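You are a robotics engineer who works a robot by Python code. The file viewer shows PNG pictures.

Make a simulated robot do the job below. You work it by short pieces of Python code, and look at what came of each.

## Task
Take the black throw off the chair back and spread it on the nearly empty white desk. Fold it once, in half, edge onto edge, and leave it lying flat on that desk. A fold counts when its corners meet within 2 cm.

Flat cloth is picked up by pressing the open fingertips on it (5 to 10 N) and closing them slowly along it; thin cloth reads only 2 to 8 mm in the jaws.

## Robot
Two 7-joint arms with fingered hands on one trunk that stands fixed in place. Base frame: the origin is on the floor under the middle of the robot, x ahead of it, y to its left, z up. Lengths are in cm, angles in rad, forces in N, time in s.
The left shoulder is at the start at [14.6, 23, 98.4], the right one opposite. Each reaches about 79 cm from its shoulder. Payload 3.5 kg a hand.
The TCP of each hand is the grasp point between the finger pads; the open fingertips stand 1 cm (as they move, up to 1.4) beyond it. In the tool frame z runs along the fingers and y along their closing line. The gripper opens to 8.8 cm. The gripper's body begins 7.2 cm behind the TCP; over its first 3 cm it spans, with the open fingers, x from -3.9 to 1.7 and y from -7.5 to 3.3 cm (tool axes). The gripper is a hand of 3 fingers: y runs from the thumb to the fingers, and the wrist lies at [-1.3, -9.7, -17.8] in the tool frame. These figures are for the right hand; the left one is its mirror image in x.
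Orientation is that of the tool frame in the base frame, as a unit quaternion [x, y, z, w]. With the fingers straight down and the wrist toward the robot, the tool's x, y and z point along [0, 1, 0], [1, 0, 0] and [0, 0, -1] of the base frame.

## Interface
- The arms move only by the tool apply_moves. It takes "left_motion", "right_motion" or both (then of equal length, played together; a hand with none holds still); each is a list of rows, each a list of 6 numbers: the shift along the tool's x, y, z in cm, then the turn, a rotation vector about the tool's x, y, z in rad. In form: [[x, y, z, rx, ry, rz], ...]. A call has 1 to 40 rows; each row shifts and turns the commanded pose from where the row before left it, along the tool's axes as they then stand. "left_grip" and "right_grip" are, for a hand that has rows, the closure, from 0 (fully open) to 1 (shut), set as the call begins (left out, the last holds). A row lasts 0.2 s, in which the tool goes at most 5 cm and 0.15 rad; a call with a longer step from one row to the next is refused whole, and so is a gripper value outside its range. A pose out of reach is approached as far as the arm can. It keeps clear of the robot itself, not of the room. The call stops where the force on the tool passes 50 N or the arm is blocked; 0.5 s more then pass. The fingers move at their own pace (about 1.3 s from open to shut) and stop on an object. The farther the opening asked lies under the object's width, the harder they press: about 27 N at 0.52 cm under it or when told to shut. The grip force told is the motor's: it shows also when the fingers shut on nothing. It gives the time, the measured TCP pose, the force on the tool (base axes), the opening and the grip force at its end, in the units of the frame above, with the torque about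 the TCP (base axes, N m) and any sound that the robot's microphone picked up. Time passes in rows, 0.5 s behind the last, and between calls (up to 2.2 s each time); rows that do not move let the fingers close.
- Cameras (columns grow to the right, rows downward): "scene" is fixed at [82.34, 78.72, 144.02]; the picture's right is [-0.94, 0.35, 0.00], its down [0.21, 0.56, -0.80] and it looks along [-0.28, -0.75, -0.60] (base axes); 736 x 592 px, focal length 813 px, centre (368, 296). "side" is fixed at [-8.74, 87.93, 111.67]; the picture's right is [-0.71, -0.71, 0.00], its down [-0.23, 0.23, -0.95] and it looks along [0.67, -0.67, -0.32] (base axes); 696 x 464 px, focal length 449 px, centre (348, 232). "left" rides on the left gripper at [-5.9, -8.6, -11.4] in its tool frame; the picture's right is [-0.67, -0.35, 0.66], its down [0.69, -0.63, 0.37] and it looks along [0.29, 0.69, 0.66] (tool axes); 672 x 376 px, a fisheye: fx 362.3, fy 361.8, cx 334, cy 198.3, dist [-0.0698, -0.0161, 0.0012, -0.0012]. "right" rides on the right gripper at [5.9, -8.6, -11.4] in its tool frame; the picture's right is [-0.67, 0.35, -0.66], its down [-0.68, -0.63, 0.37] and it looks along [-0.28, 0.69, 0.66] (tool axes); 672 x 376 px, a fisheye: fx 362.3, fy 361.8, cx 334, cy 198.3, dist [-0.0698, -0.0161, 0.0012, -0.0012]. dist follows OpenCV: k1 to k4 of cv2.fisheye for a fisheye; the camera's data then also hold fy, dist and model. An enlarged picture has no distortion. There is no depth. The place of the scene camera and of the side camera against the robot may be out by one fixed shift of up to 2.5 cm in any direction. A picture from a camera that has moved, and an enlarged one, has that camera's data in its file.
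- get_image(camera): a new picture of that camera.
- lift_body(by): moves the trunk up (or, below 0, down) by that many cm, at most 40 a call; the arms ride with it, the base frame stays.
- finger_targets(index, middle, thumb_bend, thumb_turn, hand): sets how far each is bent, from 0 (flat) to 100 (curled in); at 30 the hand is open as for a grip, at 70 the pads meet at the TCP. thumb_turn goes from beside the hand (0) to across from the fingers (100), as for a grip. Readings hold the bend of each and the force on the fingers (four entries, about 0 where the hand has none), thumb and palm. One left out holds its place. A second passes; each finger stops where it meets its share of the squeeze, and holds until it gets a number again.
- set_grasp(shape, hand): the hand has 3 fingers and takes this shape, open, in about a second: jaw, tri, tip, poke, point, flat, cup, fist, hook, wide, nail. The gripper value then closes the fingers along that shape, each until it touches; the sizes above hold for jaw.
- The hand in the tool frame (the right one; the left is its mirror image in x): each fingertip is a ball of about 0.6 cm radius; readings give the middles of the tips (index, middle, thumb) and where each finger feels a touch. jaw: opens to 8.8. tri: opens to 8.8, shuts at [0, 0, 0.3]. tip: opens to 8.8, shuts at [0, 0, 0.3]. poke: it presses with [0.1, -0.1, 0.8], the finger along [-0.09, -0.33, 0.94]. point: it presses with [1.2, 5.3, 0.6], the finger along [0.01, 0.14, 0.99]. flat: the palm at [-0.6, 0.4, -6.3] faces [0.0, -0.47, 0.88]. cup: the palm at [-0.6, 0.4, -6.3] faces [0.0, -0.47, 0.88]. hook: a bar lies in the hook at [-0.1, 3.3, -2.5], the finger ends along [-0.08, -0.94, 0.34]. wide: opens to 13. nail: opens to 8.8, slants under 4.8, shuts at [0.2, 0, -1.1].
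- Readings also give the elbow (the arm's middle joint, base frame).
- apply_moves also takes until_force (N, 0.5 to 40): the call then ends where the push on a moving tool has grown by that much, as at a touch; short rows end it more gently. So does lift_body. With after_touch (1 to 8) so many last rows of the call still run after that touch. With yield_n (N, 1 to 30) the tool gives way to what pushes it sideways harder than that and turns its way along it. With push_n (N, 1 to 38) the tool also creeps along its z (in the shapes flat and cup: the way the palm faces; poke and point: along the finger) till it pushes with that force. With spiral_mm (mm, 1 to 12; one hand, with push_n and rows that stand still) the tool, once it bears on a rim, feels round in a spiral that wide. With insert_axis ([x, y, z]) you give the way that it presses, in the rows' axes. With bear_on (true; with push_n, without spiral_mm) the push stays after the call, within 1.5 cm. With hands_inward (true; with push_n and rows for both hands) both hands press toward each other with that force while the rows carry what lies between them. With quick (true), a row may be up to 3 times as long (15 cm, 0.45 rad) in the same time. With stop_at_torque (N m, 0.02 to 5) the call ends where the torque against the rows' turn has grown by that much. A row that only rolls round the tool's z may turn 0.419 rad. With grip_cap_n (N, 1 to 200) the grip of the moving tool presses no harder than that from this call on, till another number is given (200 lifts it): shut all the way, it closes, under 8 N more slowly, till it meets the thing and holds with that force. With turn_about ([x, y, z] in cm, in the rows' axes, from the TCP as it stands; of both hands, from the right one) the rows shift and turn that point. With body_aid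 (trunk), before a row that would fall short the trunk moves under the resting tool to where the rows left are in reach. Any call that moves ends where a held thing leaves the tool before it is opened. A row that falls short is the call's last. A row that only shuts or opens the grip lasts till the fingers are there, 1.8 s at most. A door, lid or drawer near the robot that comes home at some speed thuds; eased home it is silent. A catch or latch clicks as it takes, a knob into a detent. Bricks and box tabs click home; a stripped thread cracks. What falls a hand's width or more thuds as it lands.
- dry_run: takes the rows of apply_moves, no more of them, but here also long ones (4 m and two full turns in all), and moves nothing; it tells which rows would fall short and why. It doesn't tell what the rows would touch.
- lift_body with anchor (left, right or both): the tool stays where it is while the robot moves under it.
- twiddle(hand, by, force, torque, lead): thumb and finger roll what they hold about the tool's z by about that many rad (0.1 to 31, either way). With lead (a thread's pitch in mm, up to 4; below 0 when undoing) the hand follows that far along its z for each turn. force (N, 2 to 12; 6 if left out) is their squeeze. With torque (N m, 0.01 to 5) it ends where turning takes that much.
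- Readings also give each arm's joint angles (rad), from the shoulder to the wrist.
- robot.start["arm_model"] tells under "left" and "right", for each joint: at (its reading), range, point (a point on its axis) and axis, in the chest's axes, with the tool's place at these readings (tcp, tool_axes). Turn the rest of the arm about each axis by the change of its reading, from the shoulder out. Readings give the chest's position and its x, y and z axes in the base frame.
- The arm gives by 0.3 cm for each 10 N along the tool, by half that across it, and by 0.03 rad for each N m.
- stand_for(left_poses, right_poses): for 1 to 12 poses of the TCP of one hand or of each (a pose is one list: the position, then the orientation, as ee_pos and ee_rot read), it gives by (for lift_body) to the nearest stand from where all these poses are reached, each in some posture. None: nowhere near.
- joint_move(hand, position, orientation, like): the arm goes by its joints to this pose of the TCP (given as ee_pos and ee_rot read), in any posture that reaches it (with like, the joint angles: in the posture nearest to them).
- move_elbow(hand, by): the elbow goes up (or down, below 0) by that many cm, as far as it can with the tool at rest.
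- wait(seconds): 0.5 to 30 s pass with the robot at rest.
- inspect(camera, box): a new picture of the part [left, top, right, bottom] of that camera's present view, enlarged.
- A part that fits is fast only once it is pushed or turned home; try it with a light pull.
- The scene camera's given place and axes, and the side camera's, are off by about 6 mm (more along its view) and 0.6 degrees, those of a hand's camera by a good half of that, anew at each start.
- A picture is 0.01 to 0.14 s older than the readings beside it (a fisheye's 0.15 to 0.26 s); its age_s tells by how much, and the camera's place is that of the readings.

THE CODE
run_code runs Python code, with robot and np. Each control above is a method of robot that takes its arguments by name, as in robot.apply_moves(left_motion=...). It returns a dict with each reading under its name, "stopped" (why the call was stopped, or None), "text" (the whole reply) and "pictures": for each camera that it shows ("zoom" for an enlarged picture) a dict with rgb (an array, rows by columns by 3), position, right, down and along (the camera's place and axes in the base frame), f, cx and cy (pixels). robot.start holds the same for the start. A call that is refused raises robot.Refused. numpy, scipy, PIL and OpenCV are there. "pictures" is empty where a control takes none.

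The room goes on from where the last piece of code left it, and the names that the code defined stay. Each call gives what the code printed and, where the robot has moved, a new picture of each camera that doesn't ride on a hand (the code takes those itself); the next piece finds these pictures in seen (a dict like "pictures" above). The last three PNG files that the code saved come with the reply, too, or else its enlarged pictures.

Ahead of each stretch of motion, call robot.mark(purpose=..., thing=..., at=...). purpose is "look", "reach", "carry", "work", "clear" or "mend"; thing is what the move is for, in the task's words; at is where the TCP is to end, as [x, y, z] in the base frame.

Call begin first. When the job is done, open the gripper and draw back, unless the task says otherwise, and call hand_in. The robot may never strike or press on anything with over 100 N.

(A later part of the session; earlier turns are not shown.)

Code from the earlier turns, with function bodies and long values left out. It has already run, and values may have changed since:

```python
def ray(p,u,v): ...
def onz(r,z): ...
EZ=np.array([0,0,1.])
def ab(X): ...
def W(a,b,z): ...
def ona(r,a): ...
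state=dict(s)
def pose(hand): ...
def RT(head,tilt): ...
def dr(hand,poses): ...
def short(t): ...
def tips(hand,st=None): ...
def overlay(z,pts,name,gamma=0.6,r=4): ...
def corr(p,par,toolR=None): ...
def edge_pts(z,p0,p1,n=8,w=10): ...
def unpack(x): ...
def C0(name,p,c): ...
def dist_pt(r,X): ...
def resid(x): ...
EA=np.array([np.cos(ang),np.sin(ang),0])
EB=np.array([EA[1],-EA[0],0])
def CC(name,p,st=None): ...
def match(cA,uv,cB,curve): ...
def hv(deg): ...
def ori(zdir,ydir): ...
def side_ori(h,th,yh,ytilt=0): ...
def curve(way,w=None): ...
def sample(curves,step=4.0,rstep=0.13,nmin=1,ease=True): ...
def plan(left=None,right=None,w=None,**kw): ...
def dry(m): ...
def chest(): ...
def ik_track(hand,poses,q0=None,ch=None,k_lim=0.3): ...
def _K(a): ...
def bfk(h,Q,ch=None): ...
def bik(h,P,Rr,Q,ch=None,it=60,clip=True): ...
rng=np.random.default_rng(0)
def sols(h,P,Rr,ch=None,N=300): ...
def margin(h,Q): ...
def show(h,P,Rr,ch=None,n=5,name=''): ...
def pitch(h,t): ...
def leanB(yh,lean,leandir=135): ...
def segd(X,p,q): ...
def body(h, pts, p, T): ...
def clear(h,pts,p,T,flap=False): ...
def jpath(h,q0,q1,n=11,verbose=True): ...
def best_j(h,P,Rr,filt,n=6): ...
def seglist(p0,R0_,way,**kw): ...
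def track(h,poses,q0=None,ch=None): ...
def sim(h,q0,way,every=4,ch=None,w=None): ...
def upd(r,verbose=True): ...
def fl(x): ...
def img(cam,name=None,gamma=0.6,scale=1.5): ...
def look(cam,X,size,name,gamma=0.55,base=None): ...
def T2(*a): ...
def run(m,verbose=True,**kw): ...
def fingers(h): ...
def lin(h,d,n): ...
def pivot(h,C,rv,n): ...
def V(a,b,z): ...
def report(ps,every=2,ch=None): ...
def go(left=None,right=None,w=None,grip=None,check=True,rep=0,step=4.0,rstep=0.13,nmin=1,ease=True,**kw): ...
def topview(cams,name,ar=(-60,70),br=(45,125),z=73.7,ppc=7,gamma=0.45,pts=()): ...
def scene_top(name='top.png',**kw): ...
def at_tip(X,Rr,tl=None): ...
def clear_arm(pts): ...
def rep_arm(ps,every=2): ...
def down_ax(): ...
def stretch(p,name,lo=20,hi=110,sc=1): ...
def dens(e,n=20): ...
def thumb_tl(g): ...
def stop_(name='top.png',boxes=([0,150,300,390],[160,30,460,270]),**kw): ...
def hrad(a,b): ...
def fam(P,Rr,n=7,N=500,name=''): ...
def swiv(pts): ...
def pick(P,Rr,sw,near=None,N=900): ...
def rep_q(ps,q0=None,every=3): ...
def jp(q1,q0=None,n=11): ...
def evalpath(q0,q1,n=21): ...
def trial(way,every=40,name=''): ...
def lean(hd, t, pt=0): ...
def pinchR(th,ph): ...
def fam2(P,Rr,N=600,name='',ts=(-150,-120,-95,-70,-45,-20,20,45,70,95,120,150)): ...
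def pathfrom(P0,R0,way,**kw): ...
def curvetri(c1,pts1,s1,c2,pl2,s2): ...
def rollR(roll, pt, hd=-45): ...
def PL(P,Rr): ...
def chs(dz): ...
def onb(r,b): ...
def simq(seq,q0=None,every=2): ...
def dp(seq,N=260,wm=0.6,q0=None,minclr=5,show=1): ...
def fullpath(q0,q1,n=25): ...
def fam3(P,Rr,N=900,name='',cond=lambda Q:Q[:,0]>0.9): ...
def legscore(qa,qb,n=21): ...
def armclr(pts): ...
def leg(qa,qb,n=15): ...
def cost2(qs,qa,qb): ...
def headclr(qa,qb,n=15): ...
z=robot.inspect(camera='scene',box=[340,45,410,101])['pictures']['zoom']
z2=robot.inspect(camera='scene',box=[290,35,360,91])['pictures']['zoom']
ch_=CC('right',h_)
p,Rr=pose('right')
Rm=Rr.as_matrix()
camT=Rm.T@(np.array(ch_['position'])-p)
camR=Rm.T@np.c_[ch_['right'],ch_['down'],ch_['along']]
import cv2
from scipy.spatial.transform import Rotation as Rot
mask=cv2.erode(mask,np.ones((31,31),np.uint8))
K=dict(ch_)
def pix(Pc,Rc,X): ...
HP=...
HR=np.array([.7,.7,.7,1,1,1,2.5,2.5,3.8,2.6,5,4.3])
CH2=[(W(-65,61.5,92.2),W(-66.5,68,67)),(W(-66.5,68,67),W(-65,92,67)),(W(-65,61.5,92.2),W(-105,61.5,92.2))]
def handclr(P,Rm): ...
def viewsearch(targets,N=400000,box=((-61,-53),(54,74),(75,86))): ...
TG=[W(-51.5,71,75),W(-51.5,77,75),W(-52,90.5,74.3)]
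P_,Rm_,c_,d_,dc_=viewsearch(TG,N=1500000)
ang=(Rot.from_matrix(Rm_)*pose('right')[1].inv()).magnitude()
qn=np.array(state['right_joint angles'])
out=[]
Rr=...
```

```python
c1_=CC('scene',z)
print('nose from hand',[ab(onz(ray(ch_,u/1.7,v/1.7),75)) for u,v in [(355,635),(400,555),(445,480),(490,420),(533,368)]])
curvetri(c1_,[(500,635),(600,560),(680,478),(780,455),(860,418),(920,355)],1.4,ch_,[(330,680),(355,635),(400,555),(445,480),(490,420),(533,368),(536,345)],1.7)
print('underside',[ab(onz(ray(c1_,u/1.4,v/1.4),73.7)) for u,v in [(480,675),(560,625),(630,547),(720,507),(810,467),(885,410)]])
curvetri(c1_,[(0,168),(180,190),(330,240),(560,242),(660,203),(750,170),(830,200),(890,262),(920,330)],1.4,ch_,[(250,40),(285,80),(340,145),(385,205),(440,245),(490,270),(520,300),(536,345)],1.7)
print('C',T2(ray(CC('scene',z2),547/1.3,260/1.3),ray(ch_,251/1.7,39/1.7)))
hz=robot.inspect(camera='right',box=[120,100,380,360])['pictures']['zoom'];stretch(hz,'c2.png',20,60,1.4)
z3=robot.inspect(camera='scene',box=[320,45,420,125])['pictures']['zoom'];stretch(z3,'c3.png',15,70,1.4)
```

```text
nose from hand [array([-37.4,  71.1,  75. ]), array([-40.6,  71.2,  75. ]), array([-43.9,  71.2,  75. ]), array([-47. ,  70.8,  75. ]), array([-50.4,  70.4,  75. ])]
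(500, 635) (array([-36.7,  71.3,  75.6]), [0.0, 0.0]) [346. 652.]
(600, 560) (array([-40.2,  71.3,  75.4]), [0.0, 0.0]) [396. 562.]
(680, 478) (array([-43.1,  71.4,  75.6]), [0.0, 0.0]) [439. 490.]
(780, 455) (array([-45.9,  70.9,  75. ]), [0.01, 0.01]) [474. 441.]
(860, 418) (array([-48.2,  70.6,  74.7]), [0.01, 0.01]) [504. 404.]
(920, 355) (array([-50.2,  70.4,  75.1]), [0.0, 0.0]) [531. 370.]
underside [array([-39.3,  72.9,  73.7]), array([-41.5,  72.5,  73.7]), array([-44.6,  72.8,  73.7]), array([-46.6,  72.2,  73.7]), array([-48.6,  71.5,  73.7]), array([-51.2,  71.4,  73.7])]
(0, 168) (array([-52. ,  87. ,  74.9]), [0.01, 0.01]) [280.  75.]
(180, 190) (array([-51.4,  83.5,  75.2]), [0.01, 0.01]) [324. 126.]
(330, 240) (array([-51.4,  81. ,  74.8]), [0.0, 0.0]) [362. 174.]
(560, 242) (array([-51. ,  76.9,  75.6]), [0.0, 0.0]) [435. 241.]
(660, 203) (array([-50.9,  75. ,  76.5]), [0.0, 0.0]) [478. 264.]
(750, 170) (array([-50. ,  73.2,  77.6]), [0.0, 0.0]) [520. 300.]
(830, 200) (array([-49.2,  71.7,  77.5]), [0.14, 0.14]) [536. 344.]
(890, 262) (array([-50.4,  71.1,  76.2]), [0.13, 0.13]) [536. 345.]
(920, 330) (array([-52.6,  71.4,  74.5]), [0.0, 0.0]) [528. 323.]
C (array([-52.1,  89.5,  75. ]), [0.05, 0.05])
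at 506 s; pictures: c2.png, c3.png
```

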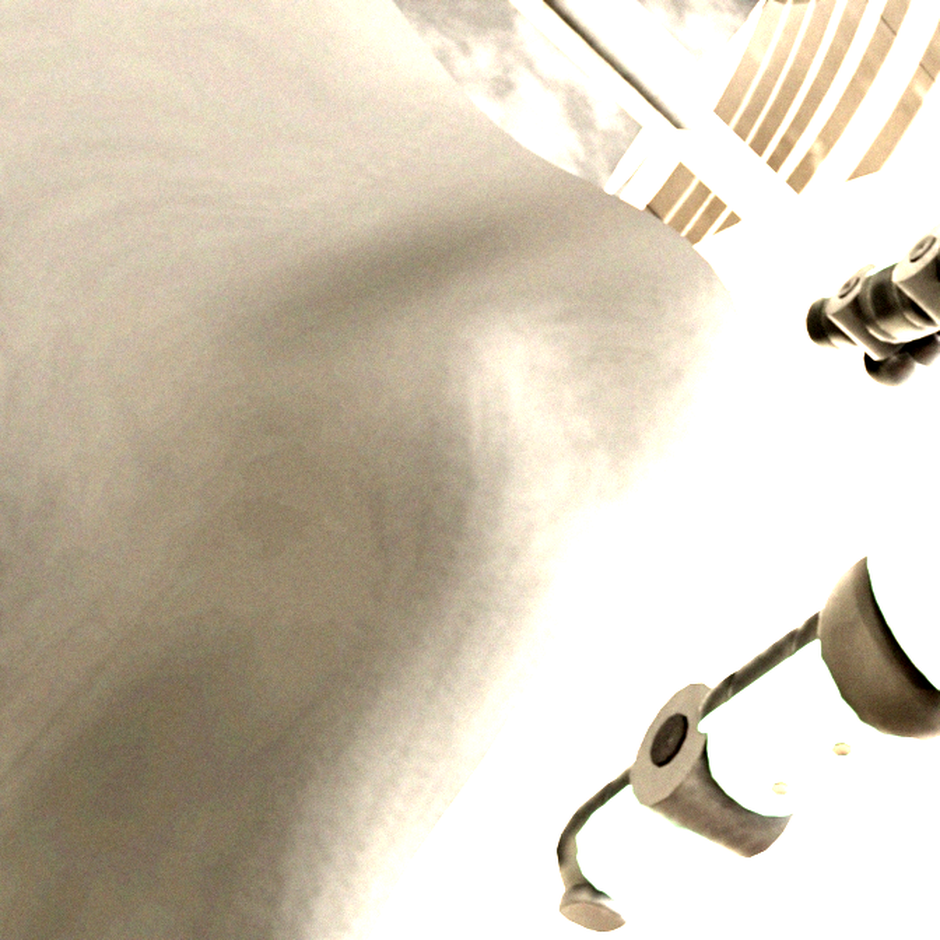

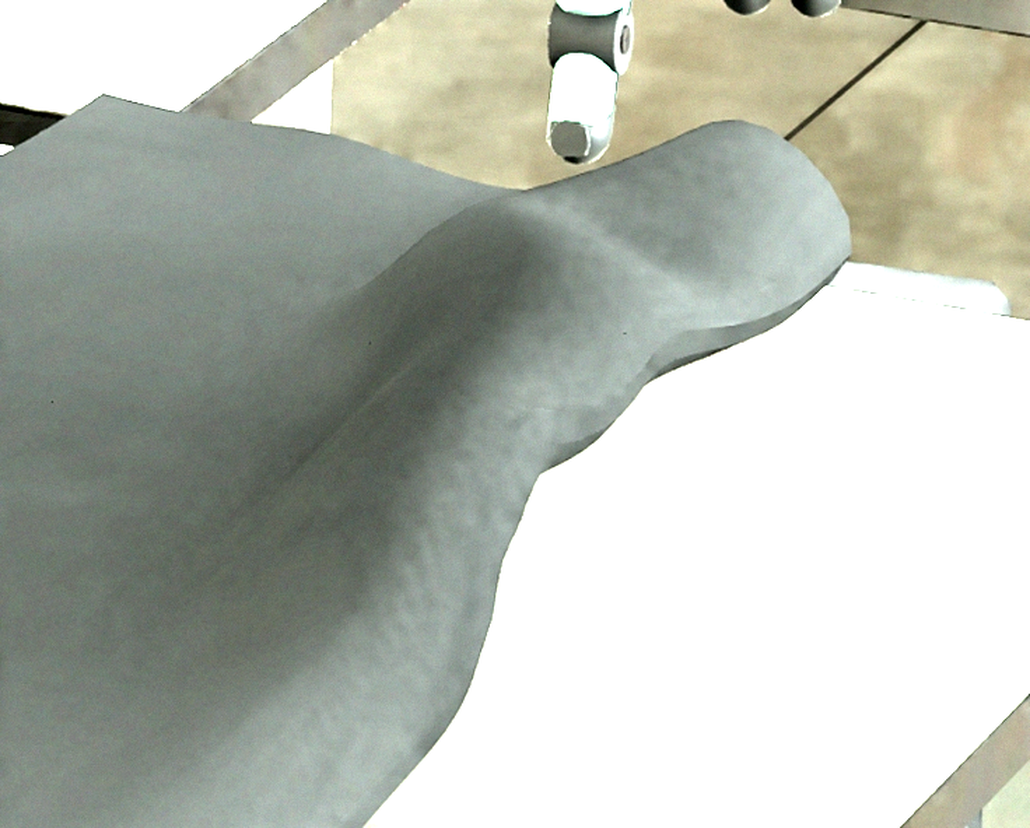

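```python
Rn=pitch(-50,38);TT5=np.array([0,-3.15,0.33])
way=[(W(-44.5,70.8,82),pitch(-92,16)),at_tip(W(-46.5,68.2,77.5),pitch(-54,35),TT5),at_tip(W(-46.6,69.0,74.25),Rn,TT5)]
m,ps=plan(right=way,step=2.5,rstep=0.14);print(robot.dry_run(**m)['text'].split('\n')[0]);_=rep_q(ps,every=3)
d,dc=handclr(np.array([p for p,_ in ps['right']]),np.array([r.as_matrix() for _,r in ps['right']]));print(d.round(1),dc.round(1))
```

```text
every row is in reach
2 [-43.3  71.2  81.8] el [-34.  40.  90.] sw102 [-0.76  1.24  1.53  1.37  1.6  -2.18  2.1 ] e0.0 desk 16.3 chair 39.9
5 [-43.8  71.   82. ] el [-35.  37.  87.] sw108 [-0.68  1.11  1.55  1.54  1.4  -1.98  1.77] e0.0 desk 15.7 chair 40.3
8 [-44.5  70.8  82. ] el [-36.  34.  84.] sw114 [-0.61  0.96  1.57  1.65  1.25 -1.69  1.34] e0.0 desk 15.2 chair 40.5
11 [-45.6  70.4  81.6] el [-36.  31.  80.] sw123 [-0.51  0.8   1.61  1.69  1.21 -1.33  0.86] e0.0 desk 14.3 chair 40.5
14 [-46.6  70.4  80.4] el [-35.  29.  77.] sw128 [-0.44  0.71  1.64  1.61  1.4  -1.05  0.32] e0.0 desk 12.6 chair 40.2
17 [-46.8  71.3  76.4] el [-33.  30.  73.] sw135 [-0.3   0.66  1.64  1.48  1.65 -0.95 -0.19] e0.0 desk 7.7 chair 39.6
[ 3.2  3.2  3.1  3.1  2.9  2.8  2.6  2.5  2.3  2.   3.9  3.5  3.   2.4  1.7  1.1 -0.  -0.7] [15.1 15.2 15.2 15.3 15.4 15.5 15.7 16.  16.2 16.2 16.2 16.2 16.1 15.8 15.5 14.8 14.2 14. ]
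at 506 s; pictures: scene, side
```

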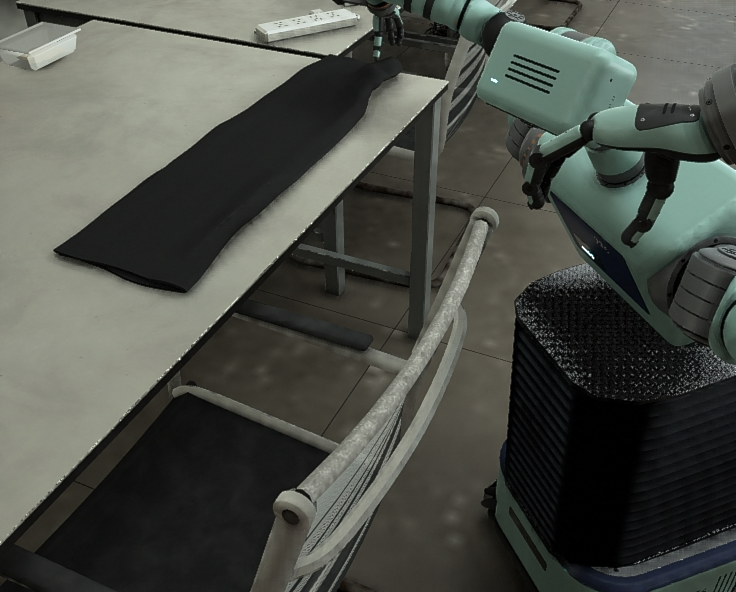

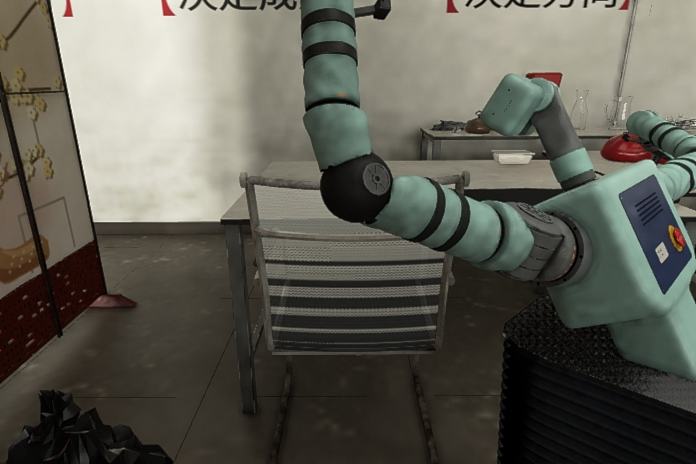

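```python
way[-1]=at_tip(W(-46.6,69.0,74.35),Rn,TT5)
robot.mark(purpose='reach',thing='black throw, tuck in the crease',at=list(map(float,way[-1][0])))
r=go(right=way,w=[5.0,5.0,3.0],step=2.0,rstep=0.14,grip=0.43);fingers('right')
z=robot.inspect(camera='scene',box=[360,35,430,91])['pictures']['zoom'];stretch(z,'c1.png',10,90,1.3)
h_=robot.get_image(camera='right')['pictures']['right'];stretch(h_,'c2.png',0,70,1.7);ch_=CC('right',h_)
```

```text
stopped: None t 509.3
left [ 58.4  10.9 112. ] F [0.2, -0.1, 0.1] w 6.29 gf 0.1 q [ 2.45  1.71 -0.68  1.43  2.86 -2.22  0.77] elb [ 55.  -14.2  99.7]
right [-46.7  71.3  76.7] F [1.1, -0.6, 1.1] w 4.94 gf 0.1 q [-0.31  0.67  1.65  1.47  1.66 -0.96 -0.18] elb [-33.2  30.1  73.2]
["right joints allow a turn about the tool's z of: [2.967, -1.396]"]
right tips [array([-46.5,  73.9,  78.4]), array([-47.8,  73.9,  78.3]), array([-46.5,  69. ,  74.6])] ff [0.0, 0.0, 0.0, 0.1, 0.0, 0.0] bend [47.0, 47.0, 48.0, 100.0]
at 509 s; pictures: scene, side, c1.png, c2.png
```

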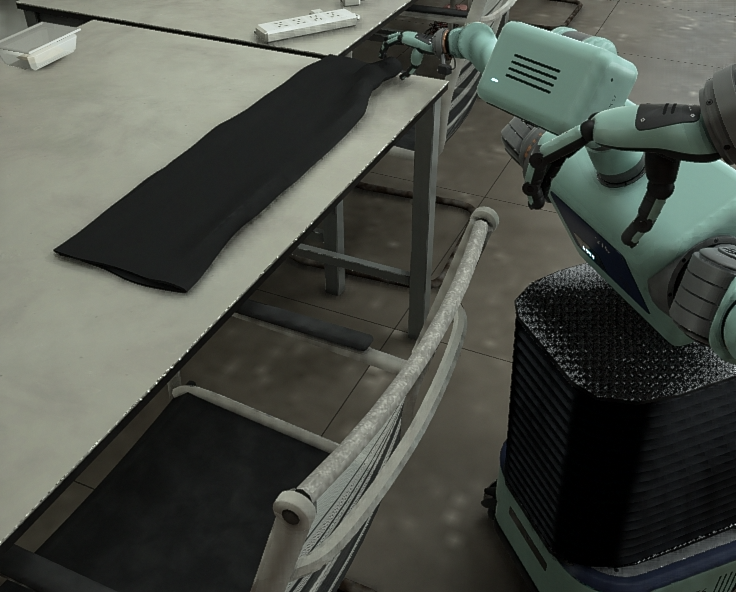

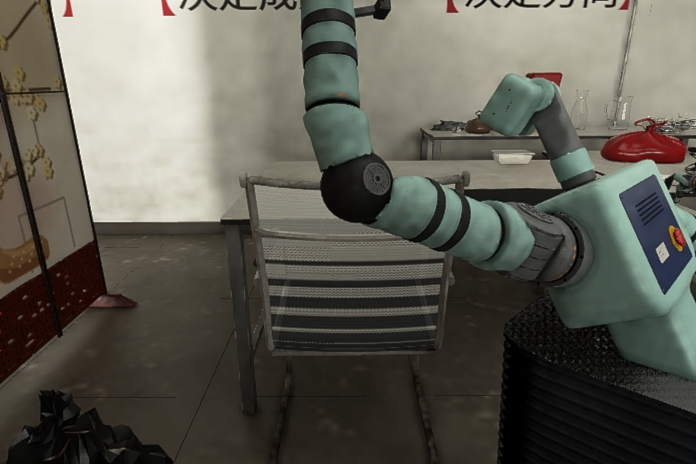

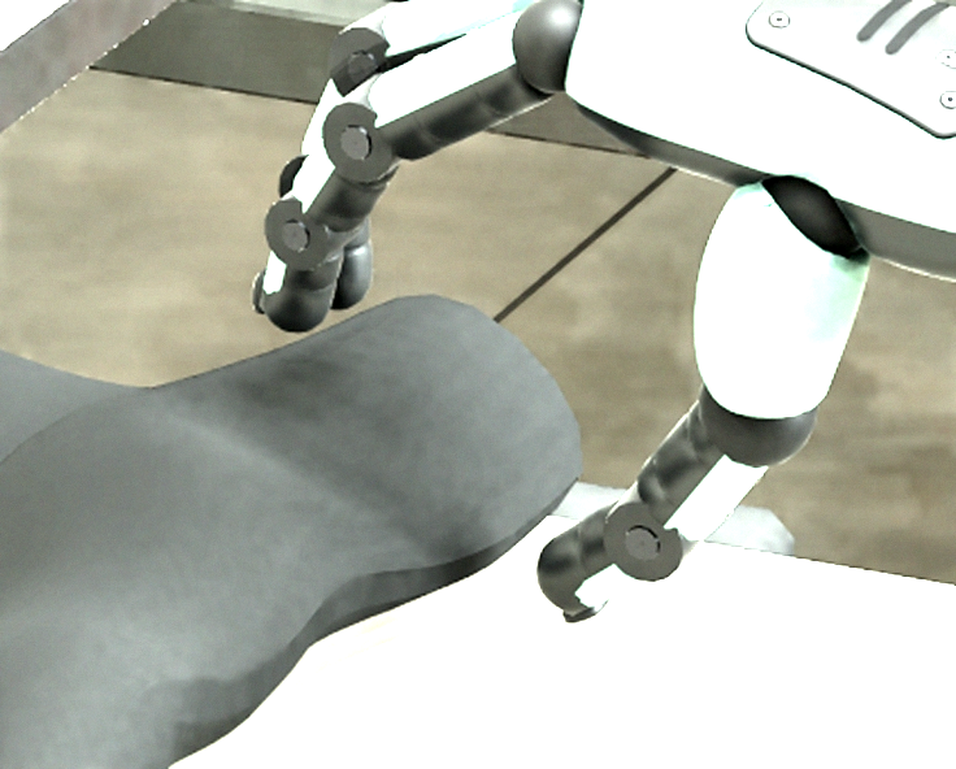

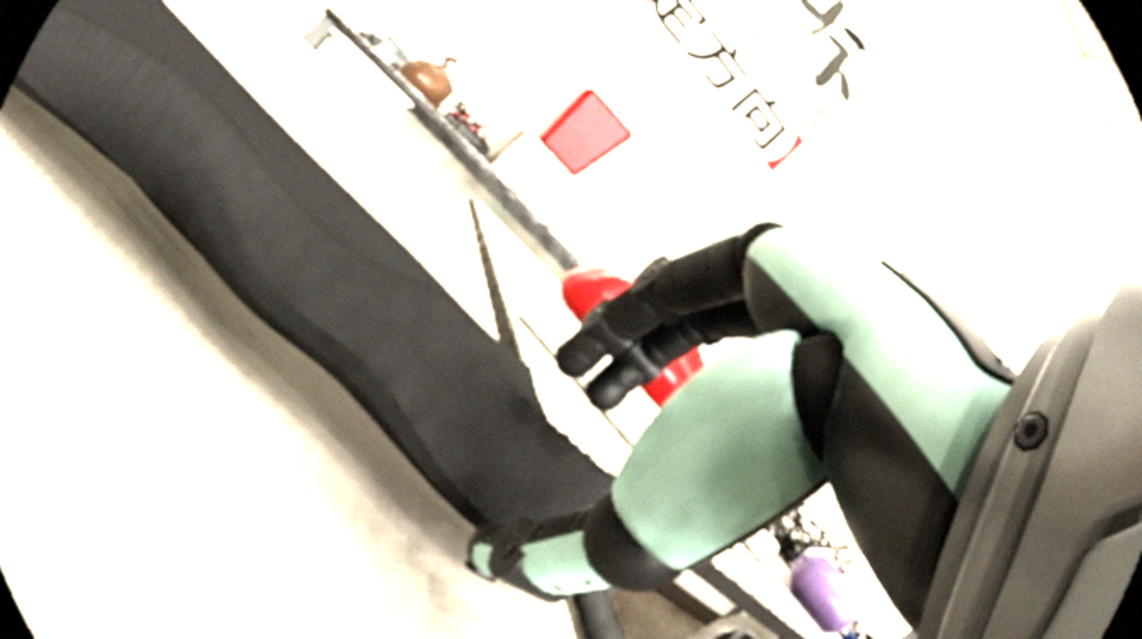

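```python
rows=lin('right',0.2*EB-0.7*EZ,3)+lin('right',0.15*EB-0.85*EZ,7)+[[0]*6]*2
robot.mark(purpose='reach',thing='black throw, tuck in the crease',at=list(map(float,pose('right')[0]+0.35*EB-1.55*EZ)))
r=run({'right_motion':rows},right_grip=1.0);fingers('right')
z=robot.inspect(camera='scene',box=[360,35,430,91])['pictures']['zoom'];stretch(z,'c1.png',10,90,1.3)
h_=robot.get_image(camera='right')['pictures']['right'];stretch(h_,'c2.png',0,70,1.7);ch_=CC('right',h_)
z2=robot.inspect(camera='scene',box=[290,35,360,91])['pictures']['zoom'];stretch(z2,'c3.png',10,80,1.3)
```

```text
stopped: None t 512.2
left [ 58.4  10.9 112. ] F [0.5, 0.3, 0.9] w 6.29 gf 0.0 q [ 2.45  1.71 -0.68  1.44  2.86 -2.22  0.77] elb [ 55.1 -14.3  99.9]
right [-46.8  71.7  75.2] F [0.0, 0.0, -0.3] w 0.01 gf 27.0 q [-0.26  0.66  1.64  1.46  1.64 -0.97 -0.22] elb [-32.3  30.3  71.8]
["right joints allow a turn about the tool's z of: [2.967, -1.396]"]
right tips [array([-46.3,  71.7,  74.9]), array([-47.7,  71.6,  74.8]), array([-46.9,  71.8,  75.1])] ff [0.1, 0.1, 0.1, 0.1, 0.0, 0.0] bend [72.0, 72.0, 70.0, 100.0]
at 512 s; pictures: scene, side, c1.png, c2.png, c3.png
```

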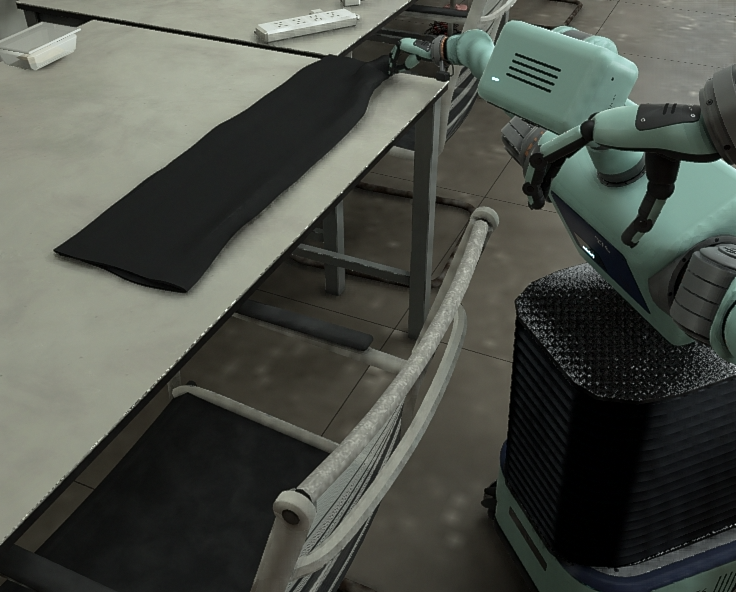

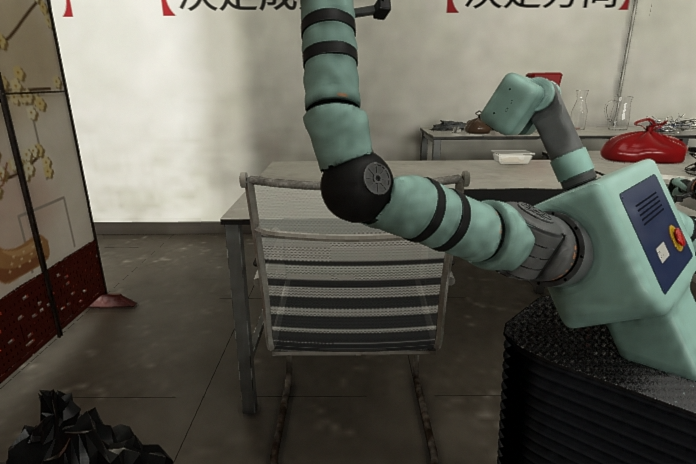

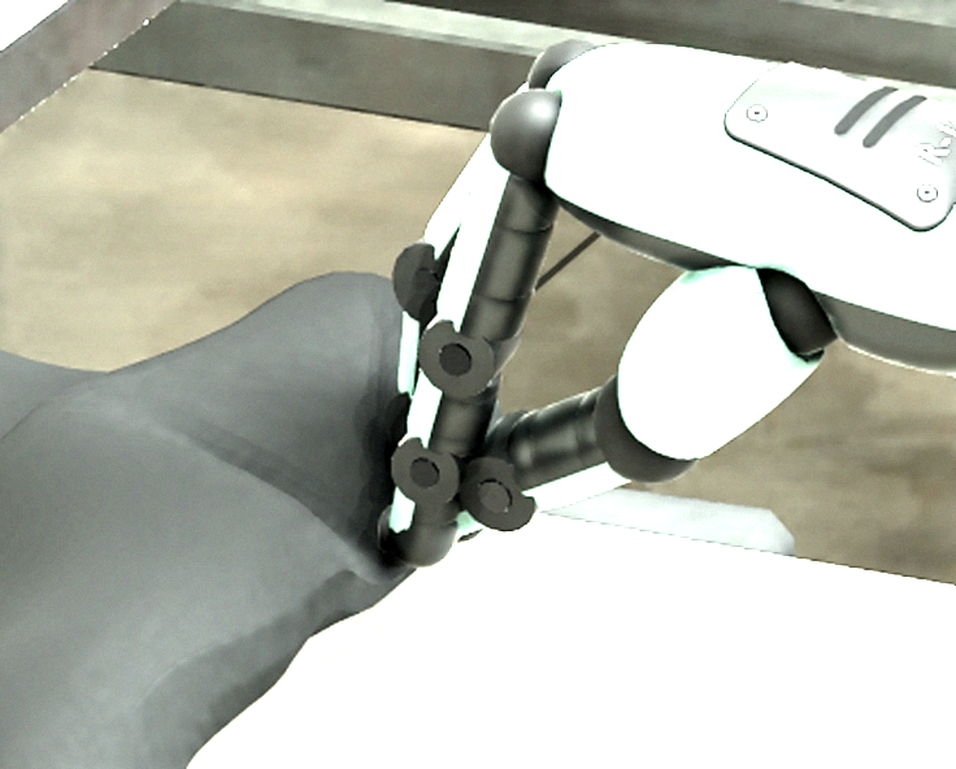

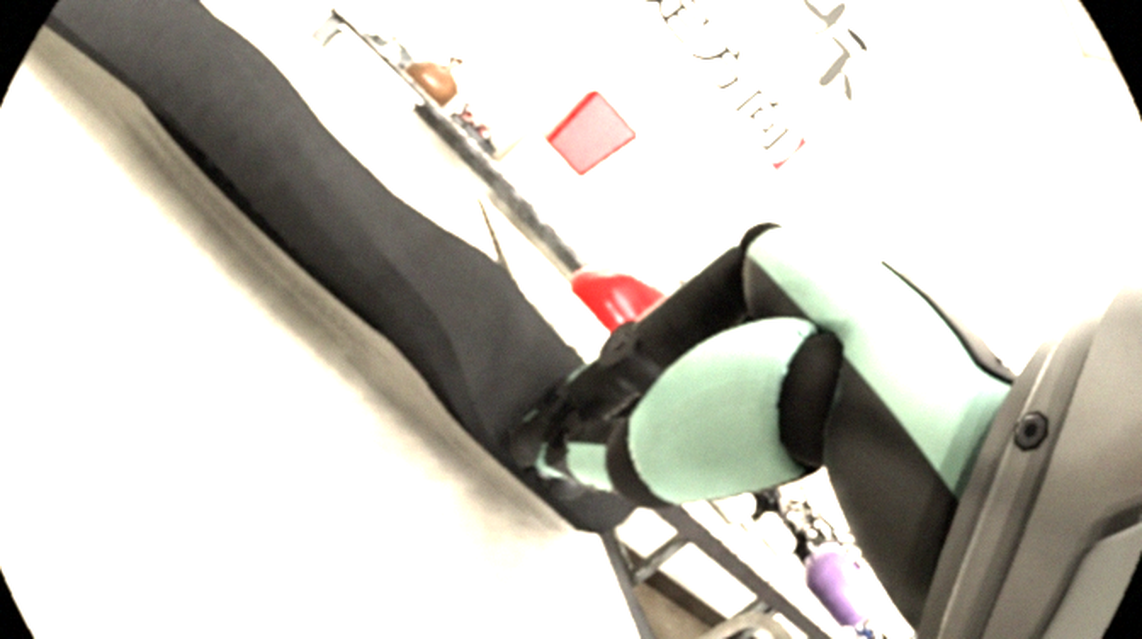

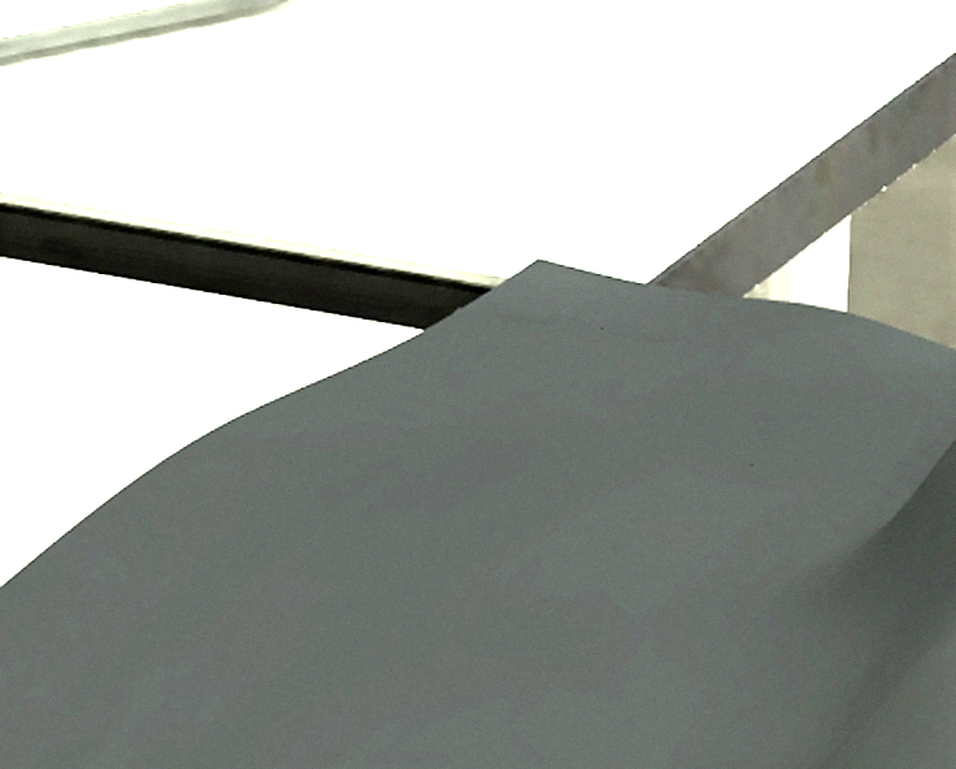

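```python
Rn2=pitch(-50,13)
way=[(W(-46.8,70.2,76.3),pitch(-50,32)),(W(-46.8,70.2,78.2),Rn2)]
m,ps=plan(right=way,step=1.0);_=rep_q(ps,every=20)
robot.mark(purpose='mend',thing='black throw, tuck in the crease',at=list(map(float,way[-1][0])))
r=go(right=way,step=1.0,rstep=0.1,grip=0.68);fingers('right')
z=robot.inspect(camera='scene',box=[355,40,425,96])['pictures']['zoom'];stretch(z,'c1.png',10,90,1.3)
h_=robot.get_image(camera='right')['pictures']['right'];stretch(h_,'c2.png',0,70,1.7);ch_=CC('right',h_)
z2=robot.inspect(camera='scene',box=[305,40,355,80])['pictures']['zoom'];stretch(z2,'c3.png',10,80,1.3)
```

```text
7 [-46.8  70.2  78.2] el [-36.  32.  83.] sw118 [-0.6   0.9   1.6   1.3   1.81 -1.31  0.14] e0.0 desk 14.1 chair 40.6
stopped: None t 514.2
left [ 58.4  10.9 112. ] F [0.2, 0.9, 0.3] w 6.29 gf 0.1 q [ 2.45  1.71 -0.68  1.44  2.86 -2.22  0.77] elb [ 55.1 -14.3  99.9]
right [-46.8  69.9  78. ] F [0.8, -0.2, 0.1] w 2.7 gf 0.1 q [-0.61  0.89  1.6   1.3   1.83 -1.3   0.12] elb [-35.8  31.3  83.4]
["right joints allow a turn about the tool's z of: [2.618, -0.873]"]
right tips [array([-46.5,  72.1,  78.2]), array([-47.8,  71.9,  78.2]), array([-46.7,  68. ,  77.3])] ff [0.0, 0.0, 0.0, 0.0, 0.1, 0.0] bend [57.0, 57.0, 59.0, 100.0]
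at 514 s; pictures: scene, side, c1.png, c2.png, c3.png
```

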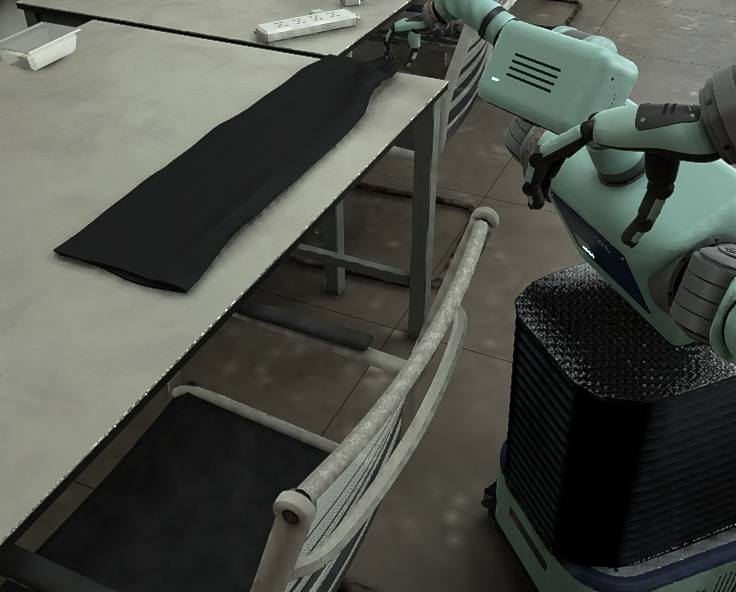

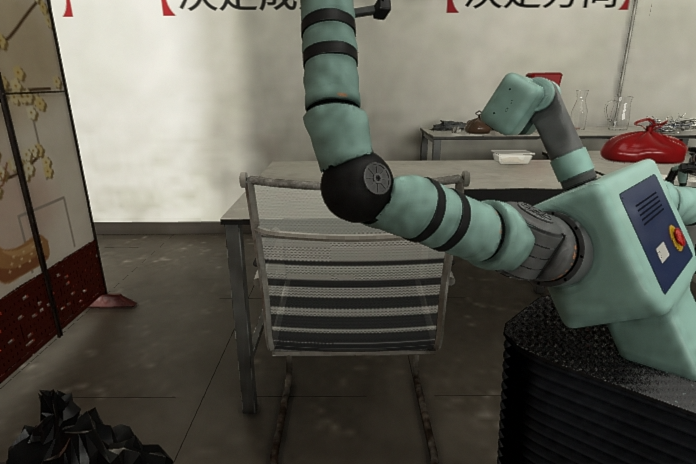

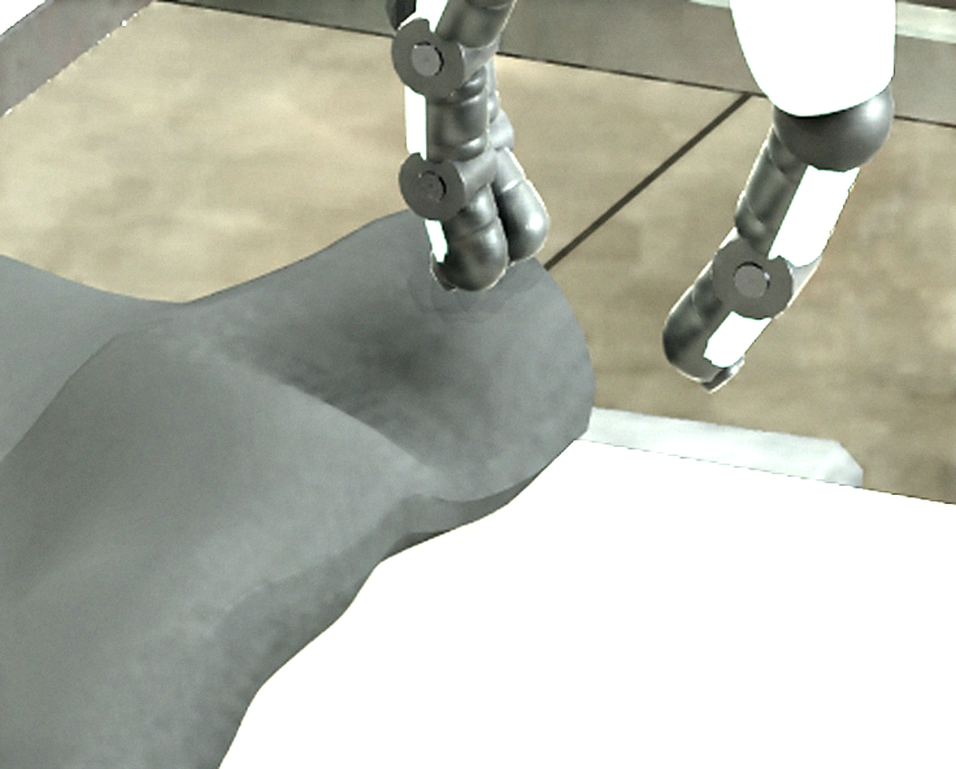

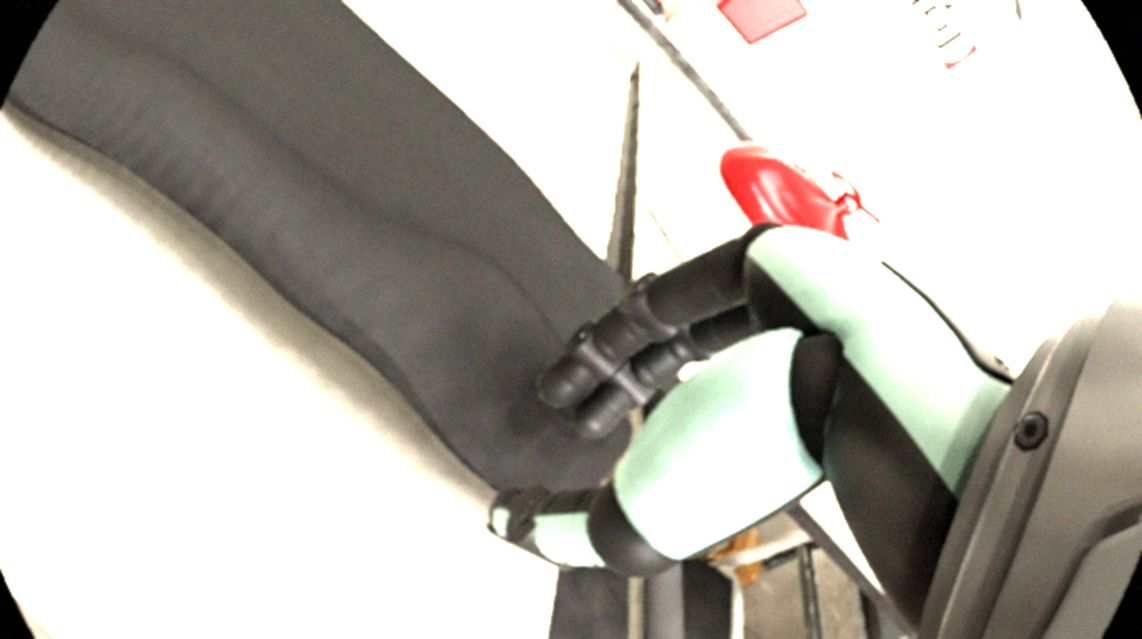

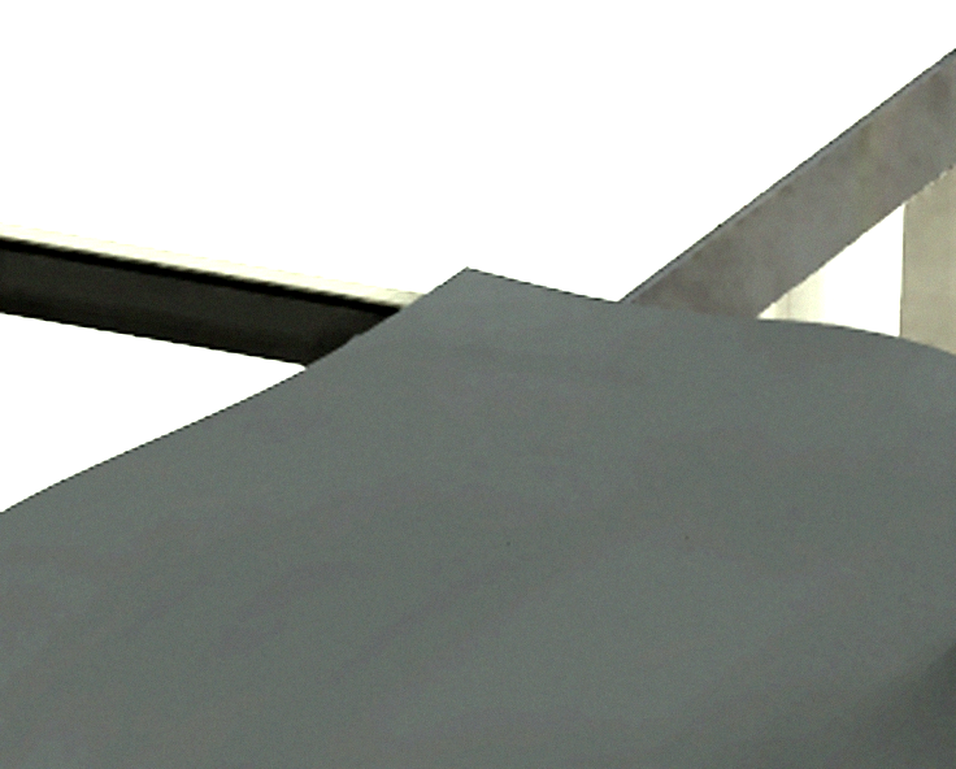

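```python
c1_=CC('scene',z)
curvetri(c1_,[(345,610),(385,558),(440,533),(500,505),(545,468),(588,432)],1.3,ch_,[(300,310),(360,355),(400,392),(440,438),(490,487),(540,535),(570,565)],1.7)
print([ab(onz(ray(ch_,u/1.7,v/1.7),74.3)) for u,v in [(360,355),(400,392),(440,438),(490,487)]])
curvetri(c1_,[(160,320),(260,370),(340,412),(420,465)],1.3,ch_,[(430,235),(470,250),(500,290),(505,340),(480,400),(450,440)],1.7)
```

```text
(345, 610) (array([-41.7,  72.1,  74.4]), [0.0, 0.0]) [351. 348.]
(385, 558) (array([-41.6,  71.3,  75.3]), [0.09, 0.09]) [354. 351.]
(440, 533) (array([-39.9,  69.7,  76.7]), [0.0, 0.0]) [306. 315.]
(500, 505) (array([-45.1,  70.9,  75. ]), [0.0, 0.0]) [443. 440.]
(545, 468) (array([-45.3,  70.2,  75.7]), [0.0, 0.0]) [457. 454.]
(588, 432) (array([-45.5,  69.5,  76.3]), [0.0, 0.0]) [469. 466.]
[array([-42. ,  72.2,  74.3]), array([-43.6,  72.1,  74.3]), array([-45.3,  71.6,  74.3]), array([-47.5,  71.2,  74.3])]
(160, 320) (array([-42.5,  75.6,  77.9]), [0.42, 0.42]) [469. 250.]
(260, 370) (array([-41.2,  73.4,  78.2]), [0.0, 0.0]) [435. 237.]
(340, 412) (array([-45.4,  73.8,  76. ]), [0.0, 0.0]) [495. 365.]
(420, 465) (array([-45.6,  72.6,  75.3]), [0.0, 0.0]) [474. 409.]
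at 514 s; pictures: none, as the robot has not moved
```

```python
way=[(W(-46.9,71.0,76.8),Rn2),(W(-46.9,70.8,74.2),Rn2)]
robot.mark(purpose='mend',thing='black throw, tuck in the crease',at=list(map(float,W(-46.9,70.8,74.7))))
r=go(right=way,step=0.45,ease=False,until_force=4);fingers('right')
z=robot.inspect(camera='scene',box=[355,40,425,96])['pictures']['zoom'];stretch(z,'c1.png',10,90,1.3)
hz=robot.inspect(camera='right',box=[220,170,420,370])['pictures']['zoom'];stretch(hz,'c2.png',0,70,1.4)
```

```text
stopped: stopped in row 11 (right hand): the force on the tool changed by as much as was asked; the commanded pose now lies on the row's line, as far along as the tool got t 517.2
left [ 58.4  10.8 112. ] F [-0.9, 0.8, 0.3] w 6.29 gf 0.1 q [ 2.45  1.71 -0.68  1.44  2.86 -2.22  0.77] elb [ 55.1 -14.3  99.9]
right [-46.7  71.1  74.4] F [-1.0, -0.6, 3.1] w 2.73 gf 0.2 q [-0.54  0.88  1.53  1.27  1.78 -1.25  0.07] elb [-35.3  32.4  81. ]
["right joints allow a turn about the tool's z of: [2.443, -0.873]", "stopped in row 11 (right hand): the force on the tool changed by as much as was asked; the commanded pose now lies on the row's line, as far along as the tool got"]
right tips [array([-46.4,  73.2,  74.5]), array([-47.7,  73. ,  74.5]), array([-46.6,  69.2,  73.7])] ff [0.0, 0.0, 0.0, 0.1, 2.0, 0.1] bend [57.0, 57.0, 58.0, 100.0]
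at 517 s; pictures: scene, side, c1.png, c2.png
```

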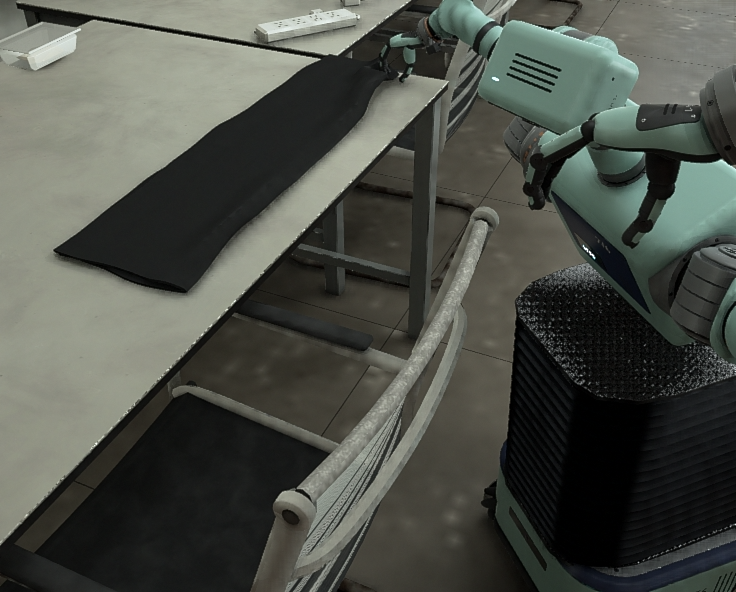

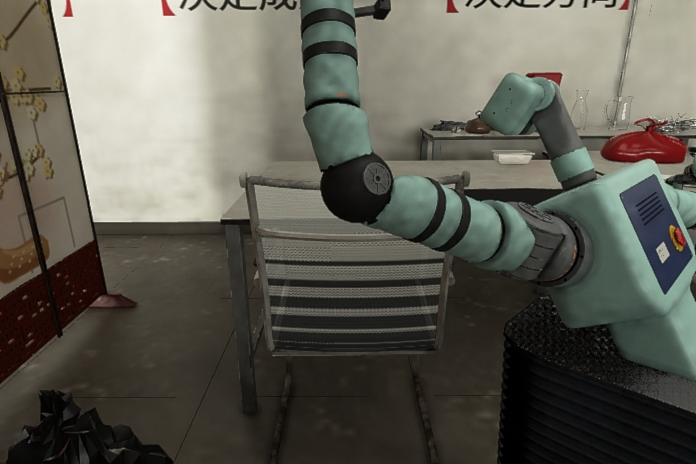

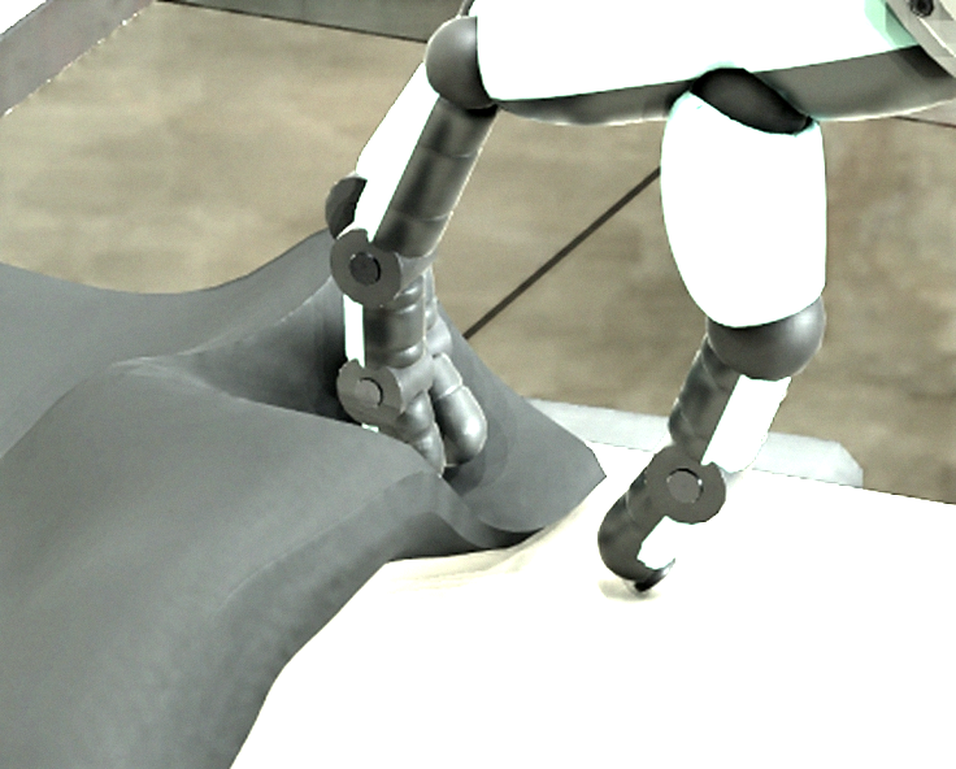

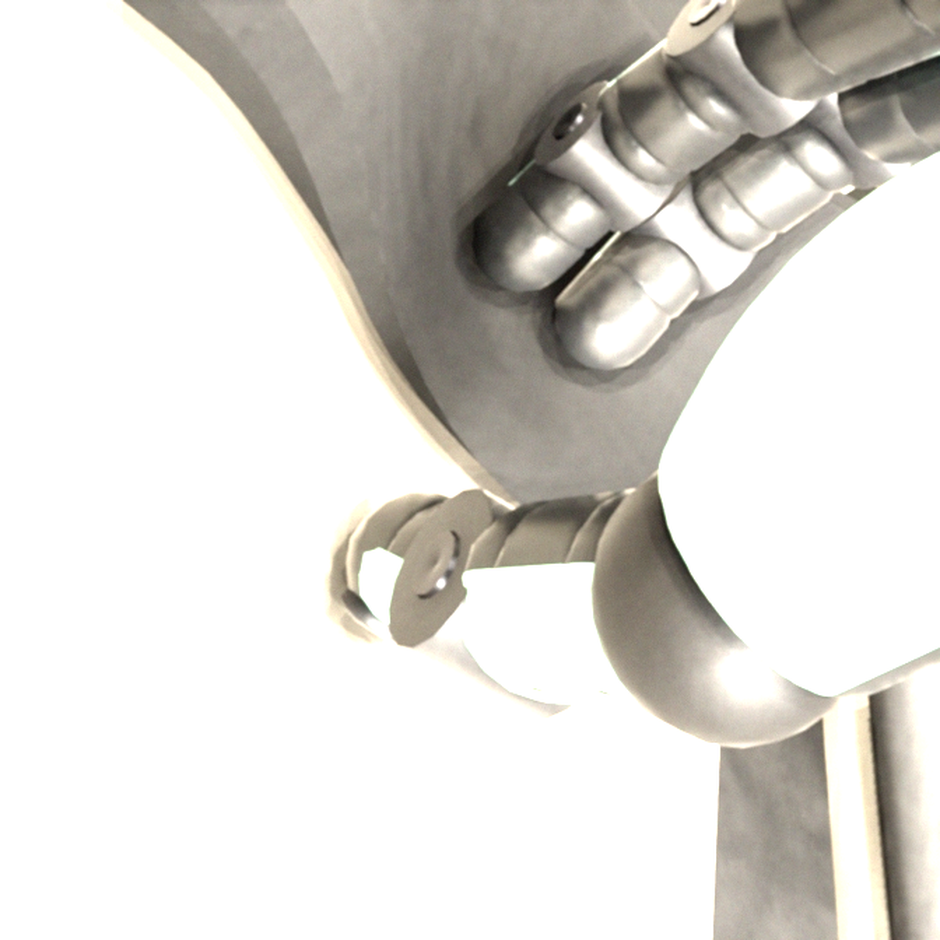

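```python
rows=lin('right',0.5*EB,6)+[[0]*6]*3
r=run({'right_motion':rows},right_grip=1.0);fingers('right')
z=robot.inspect(camera='scene',box=[355,40,425,96])['pictures']['zoom'];stretch(z,'c1.png',10,90,1.3)
hz=robot.inspect(camera='right',box=[220,170,420,370])['pictures']['zoom'];stretch(hz,'c2.png',0,70,1.4)
```

```text
stopped: None t 519.8
left [ 58.4  10.8 112. ] F [0.4, 0.2, 0.0] w 6.29 gf 0.1 q [ 2.45  1.71 -0.68  1.44  2.86 -2.22  0.77] elb [ 55.1 -14.3  99.9]
right [-46.9  71.3  74.3] F [0.4, -0.8, 1.7] w 0.02 gf 26.6 q [-0.53  0.89  1.52  1.26  1.78 -1.24  0.06] elb [-35.5  32.9  81.3]
["right joints allow a turn about the tool's z of: [2.443, -0.873]"]
right tips [array([-46.5,  70.8,  74.1]), array([-47.9,  71.2,  74.1]), array([-47.1,  71.7,  74.5])] ff [0.0, 0.0, 0.0, 0.1, 0.0, 0.0] bend [73.0, 72.0, 75.0, 100.0]
at 521 s; pictures: scene, side, c1.png, c2.png
```

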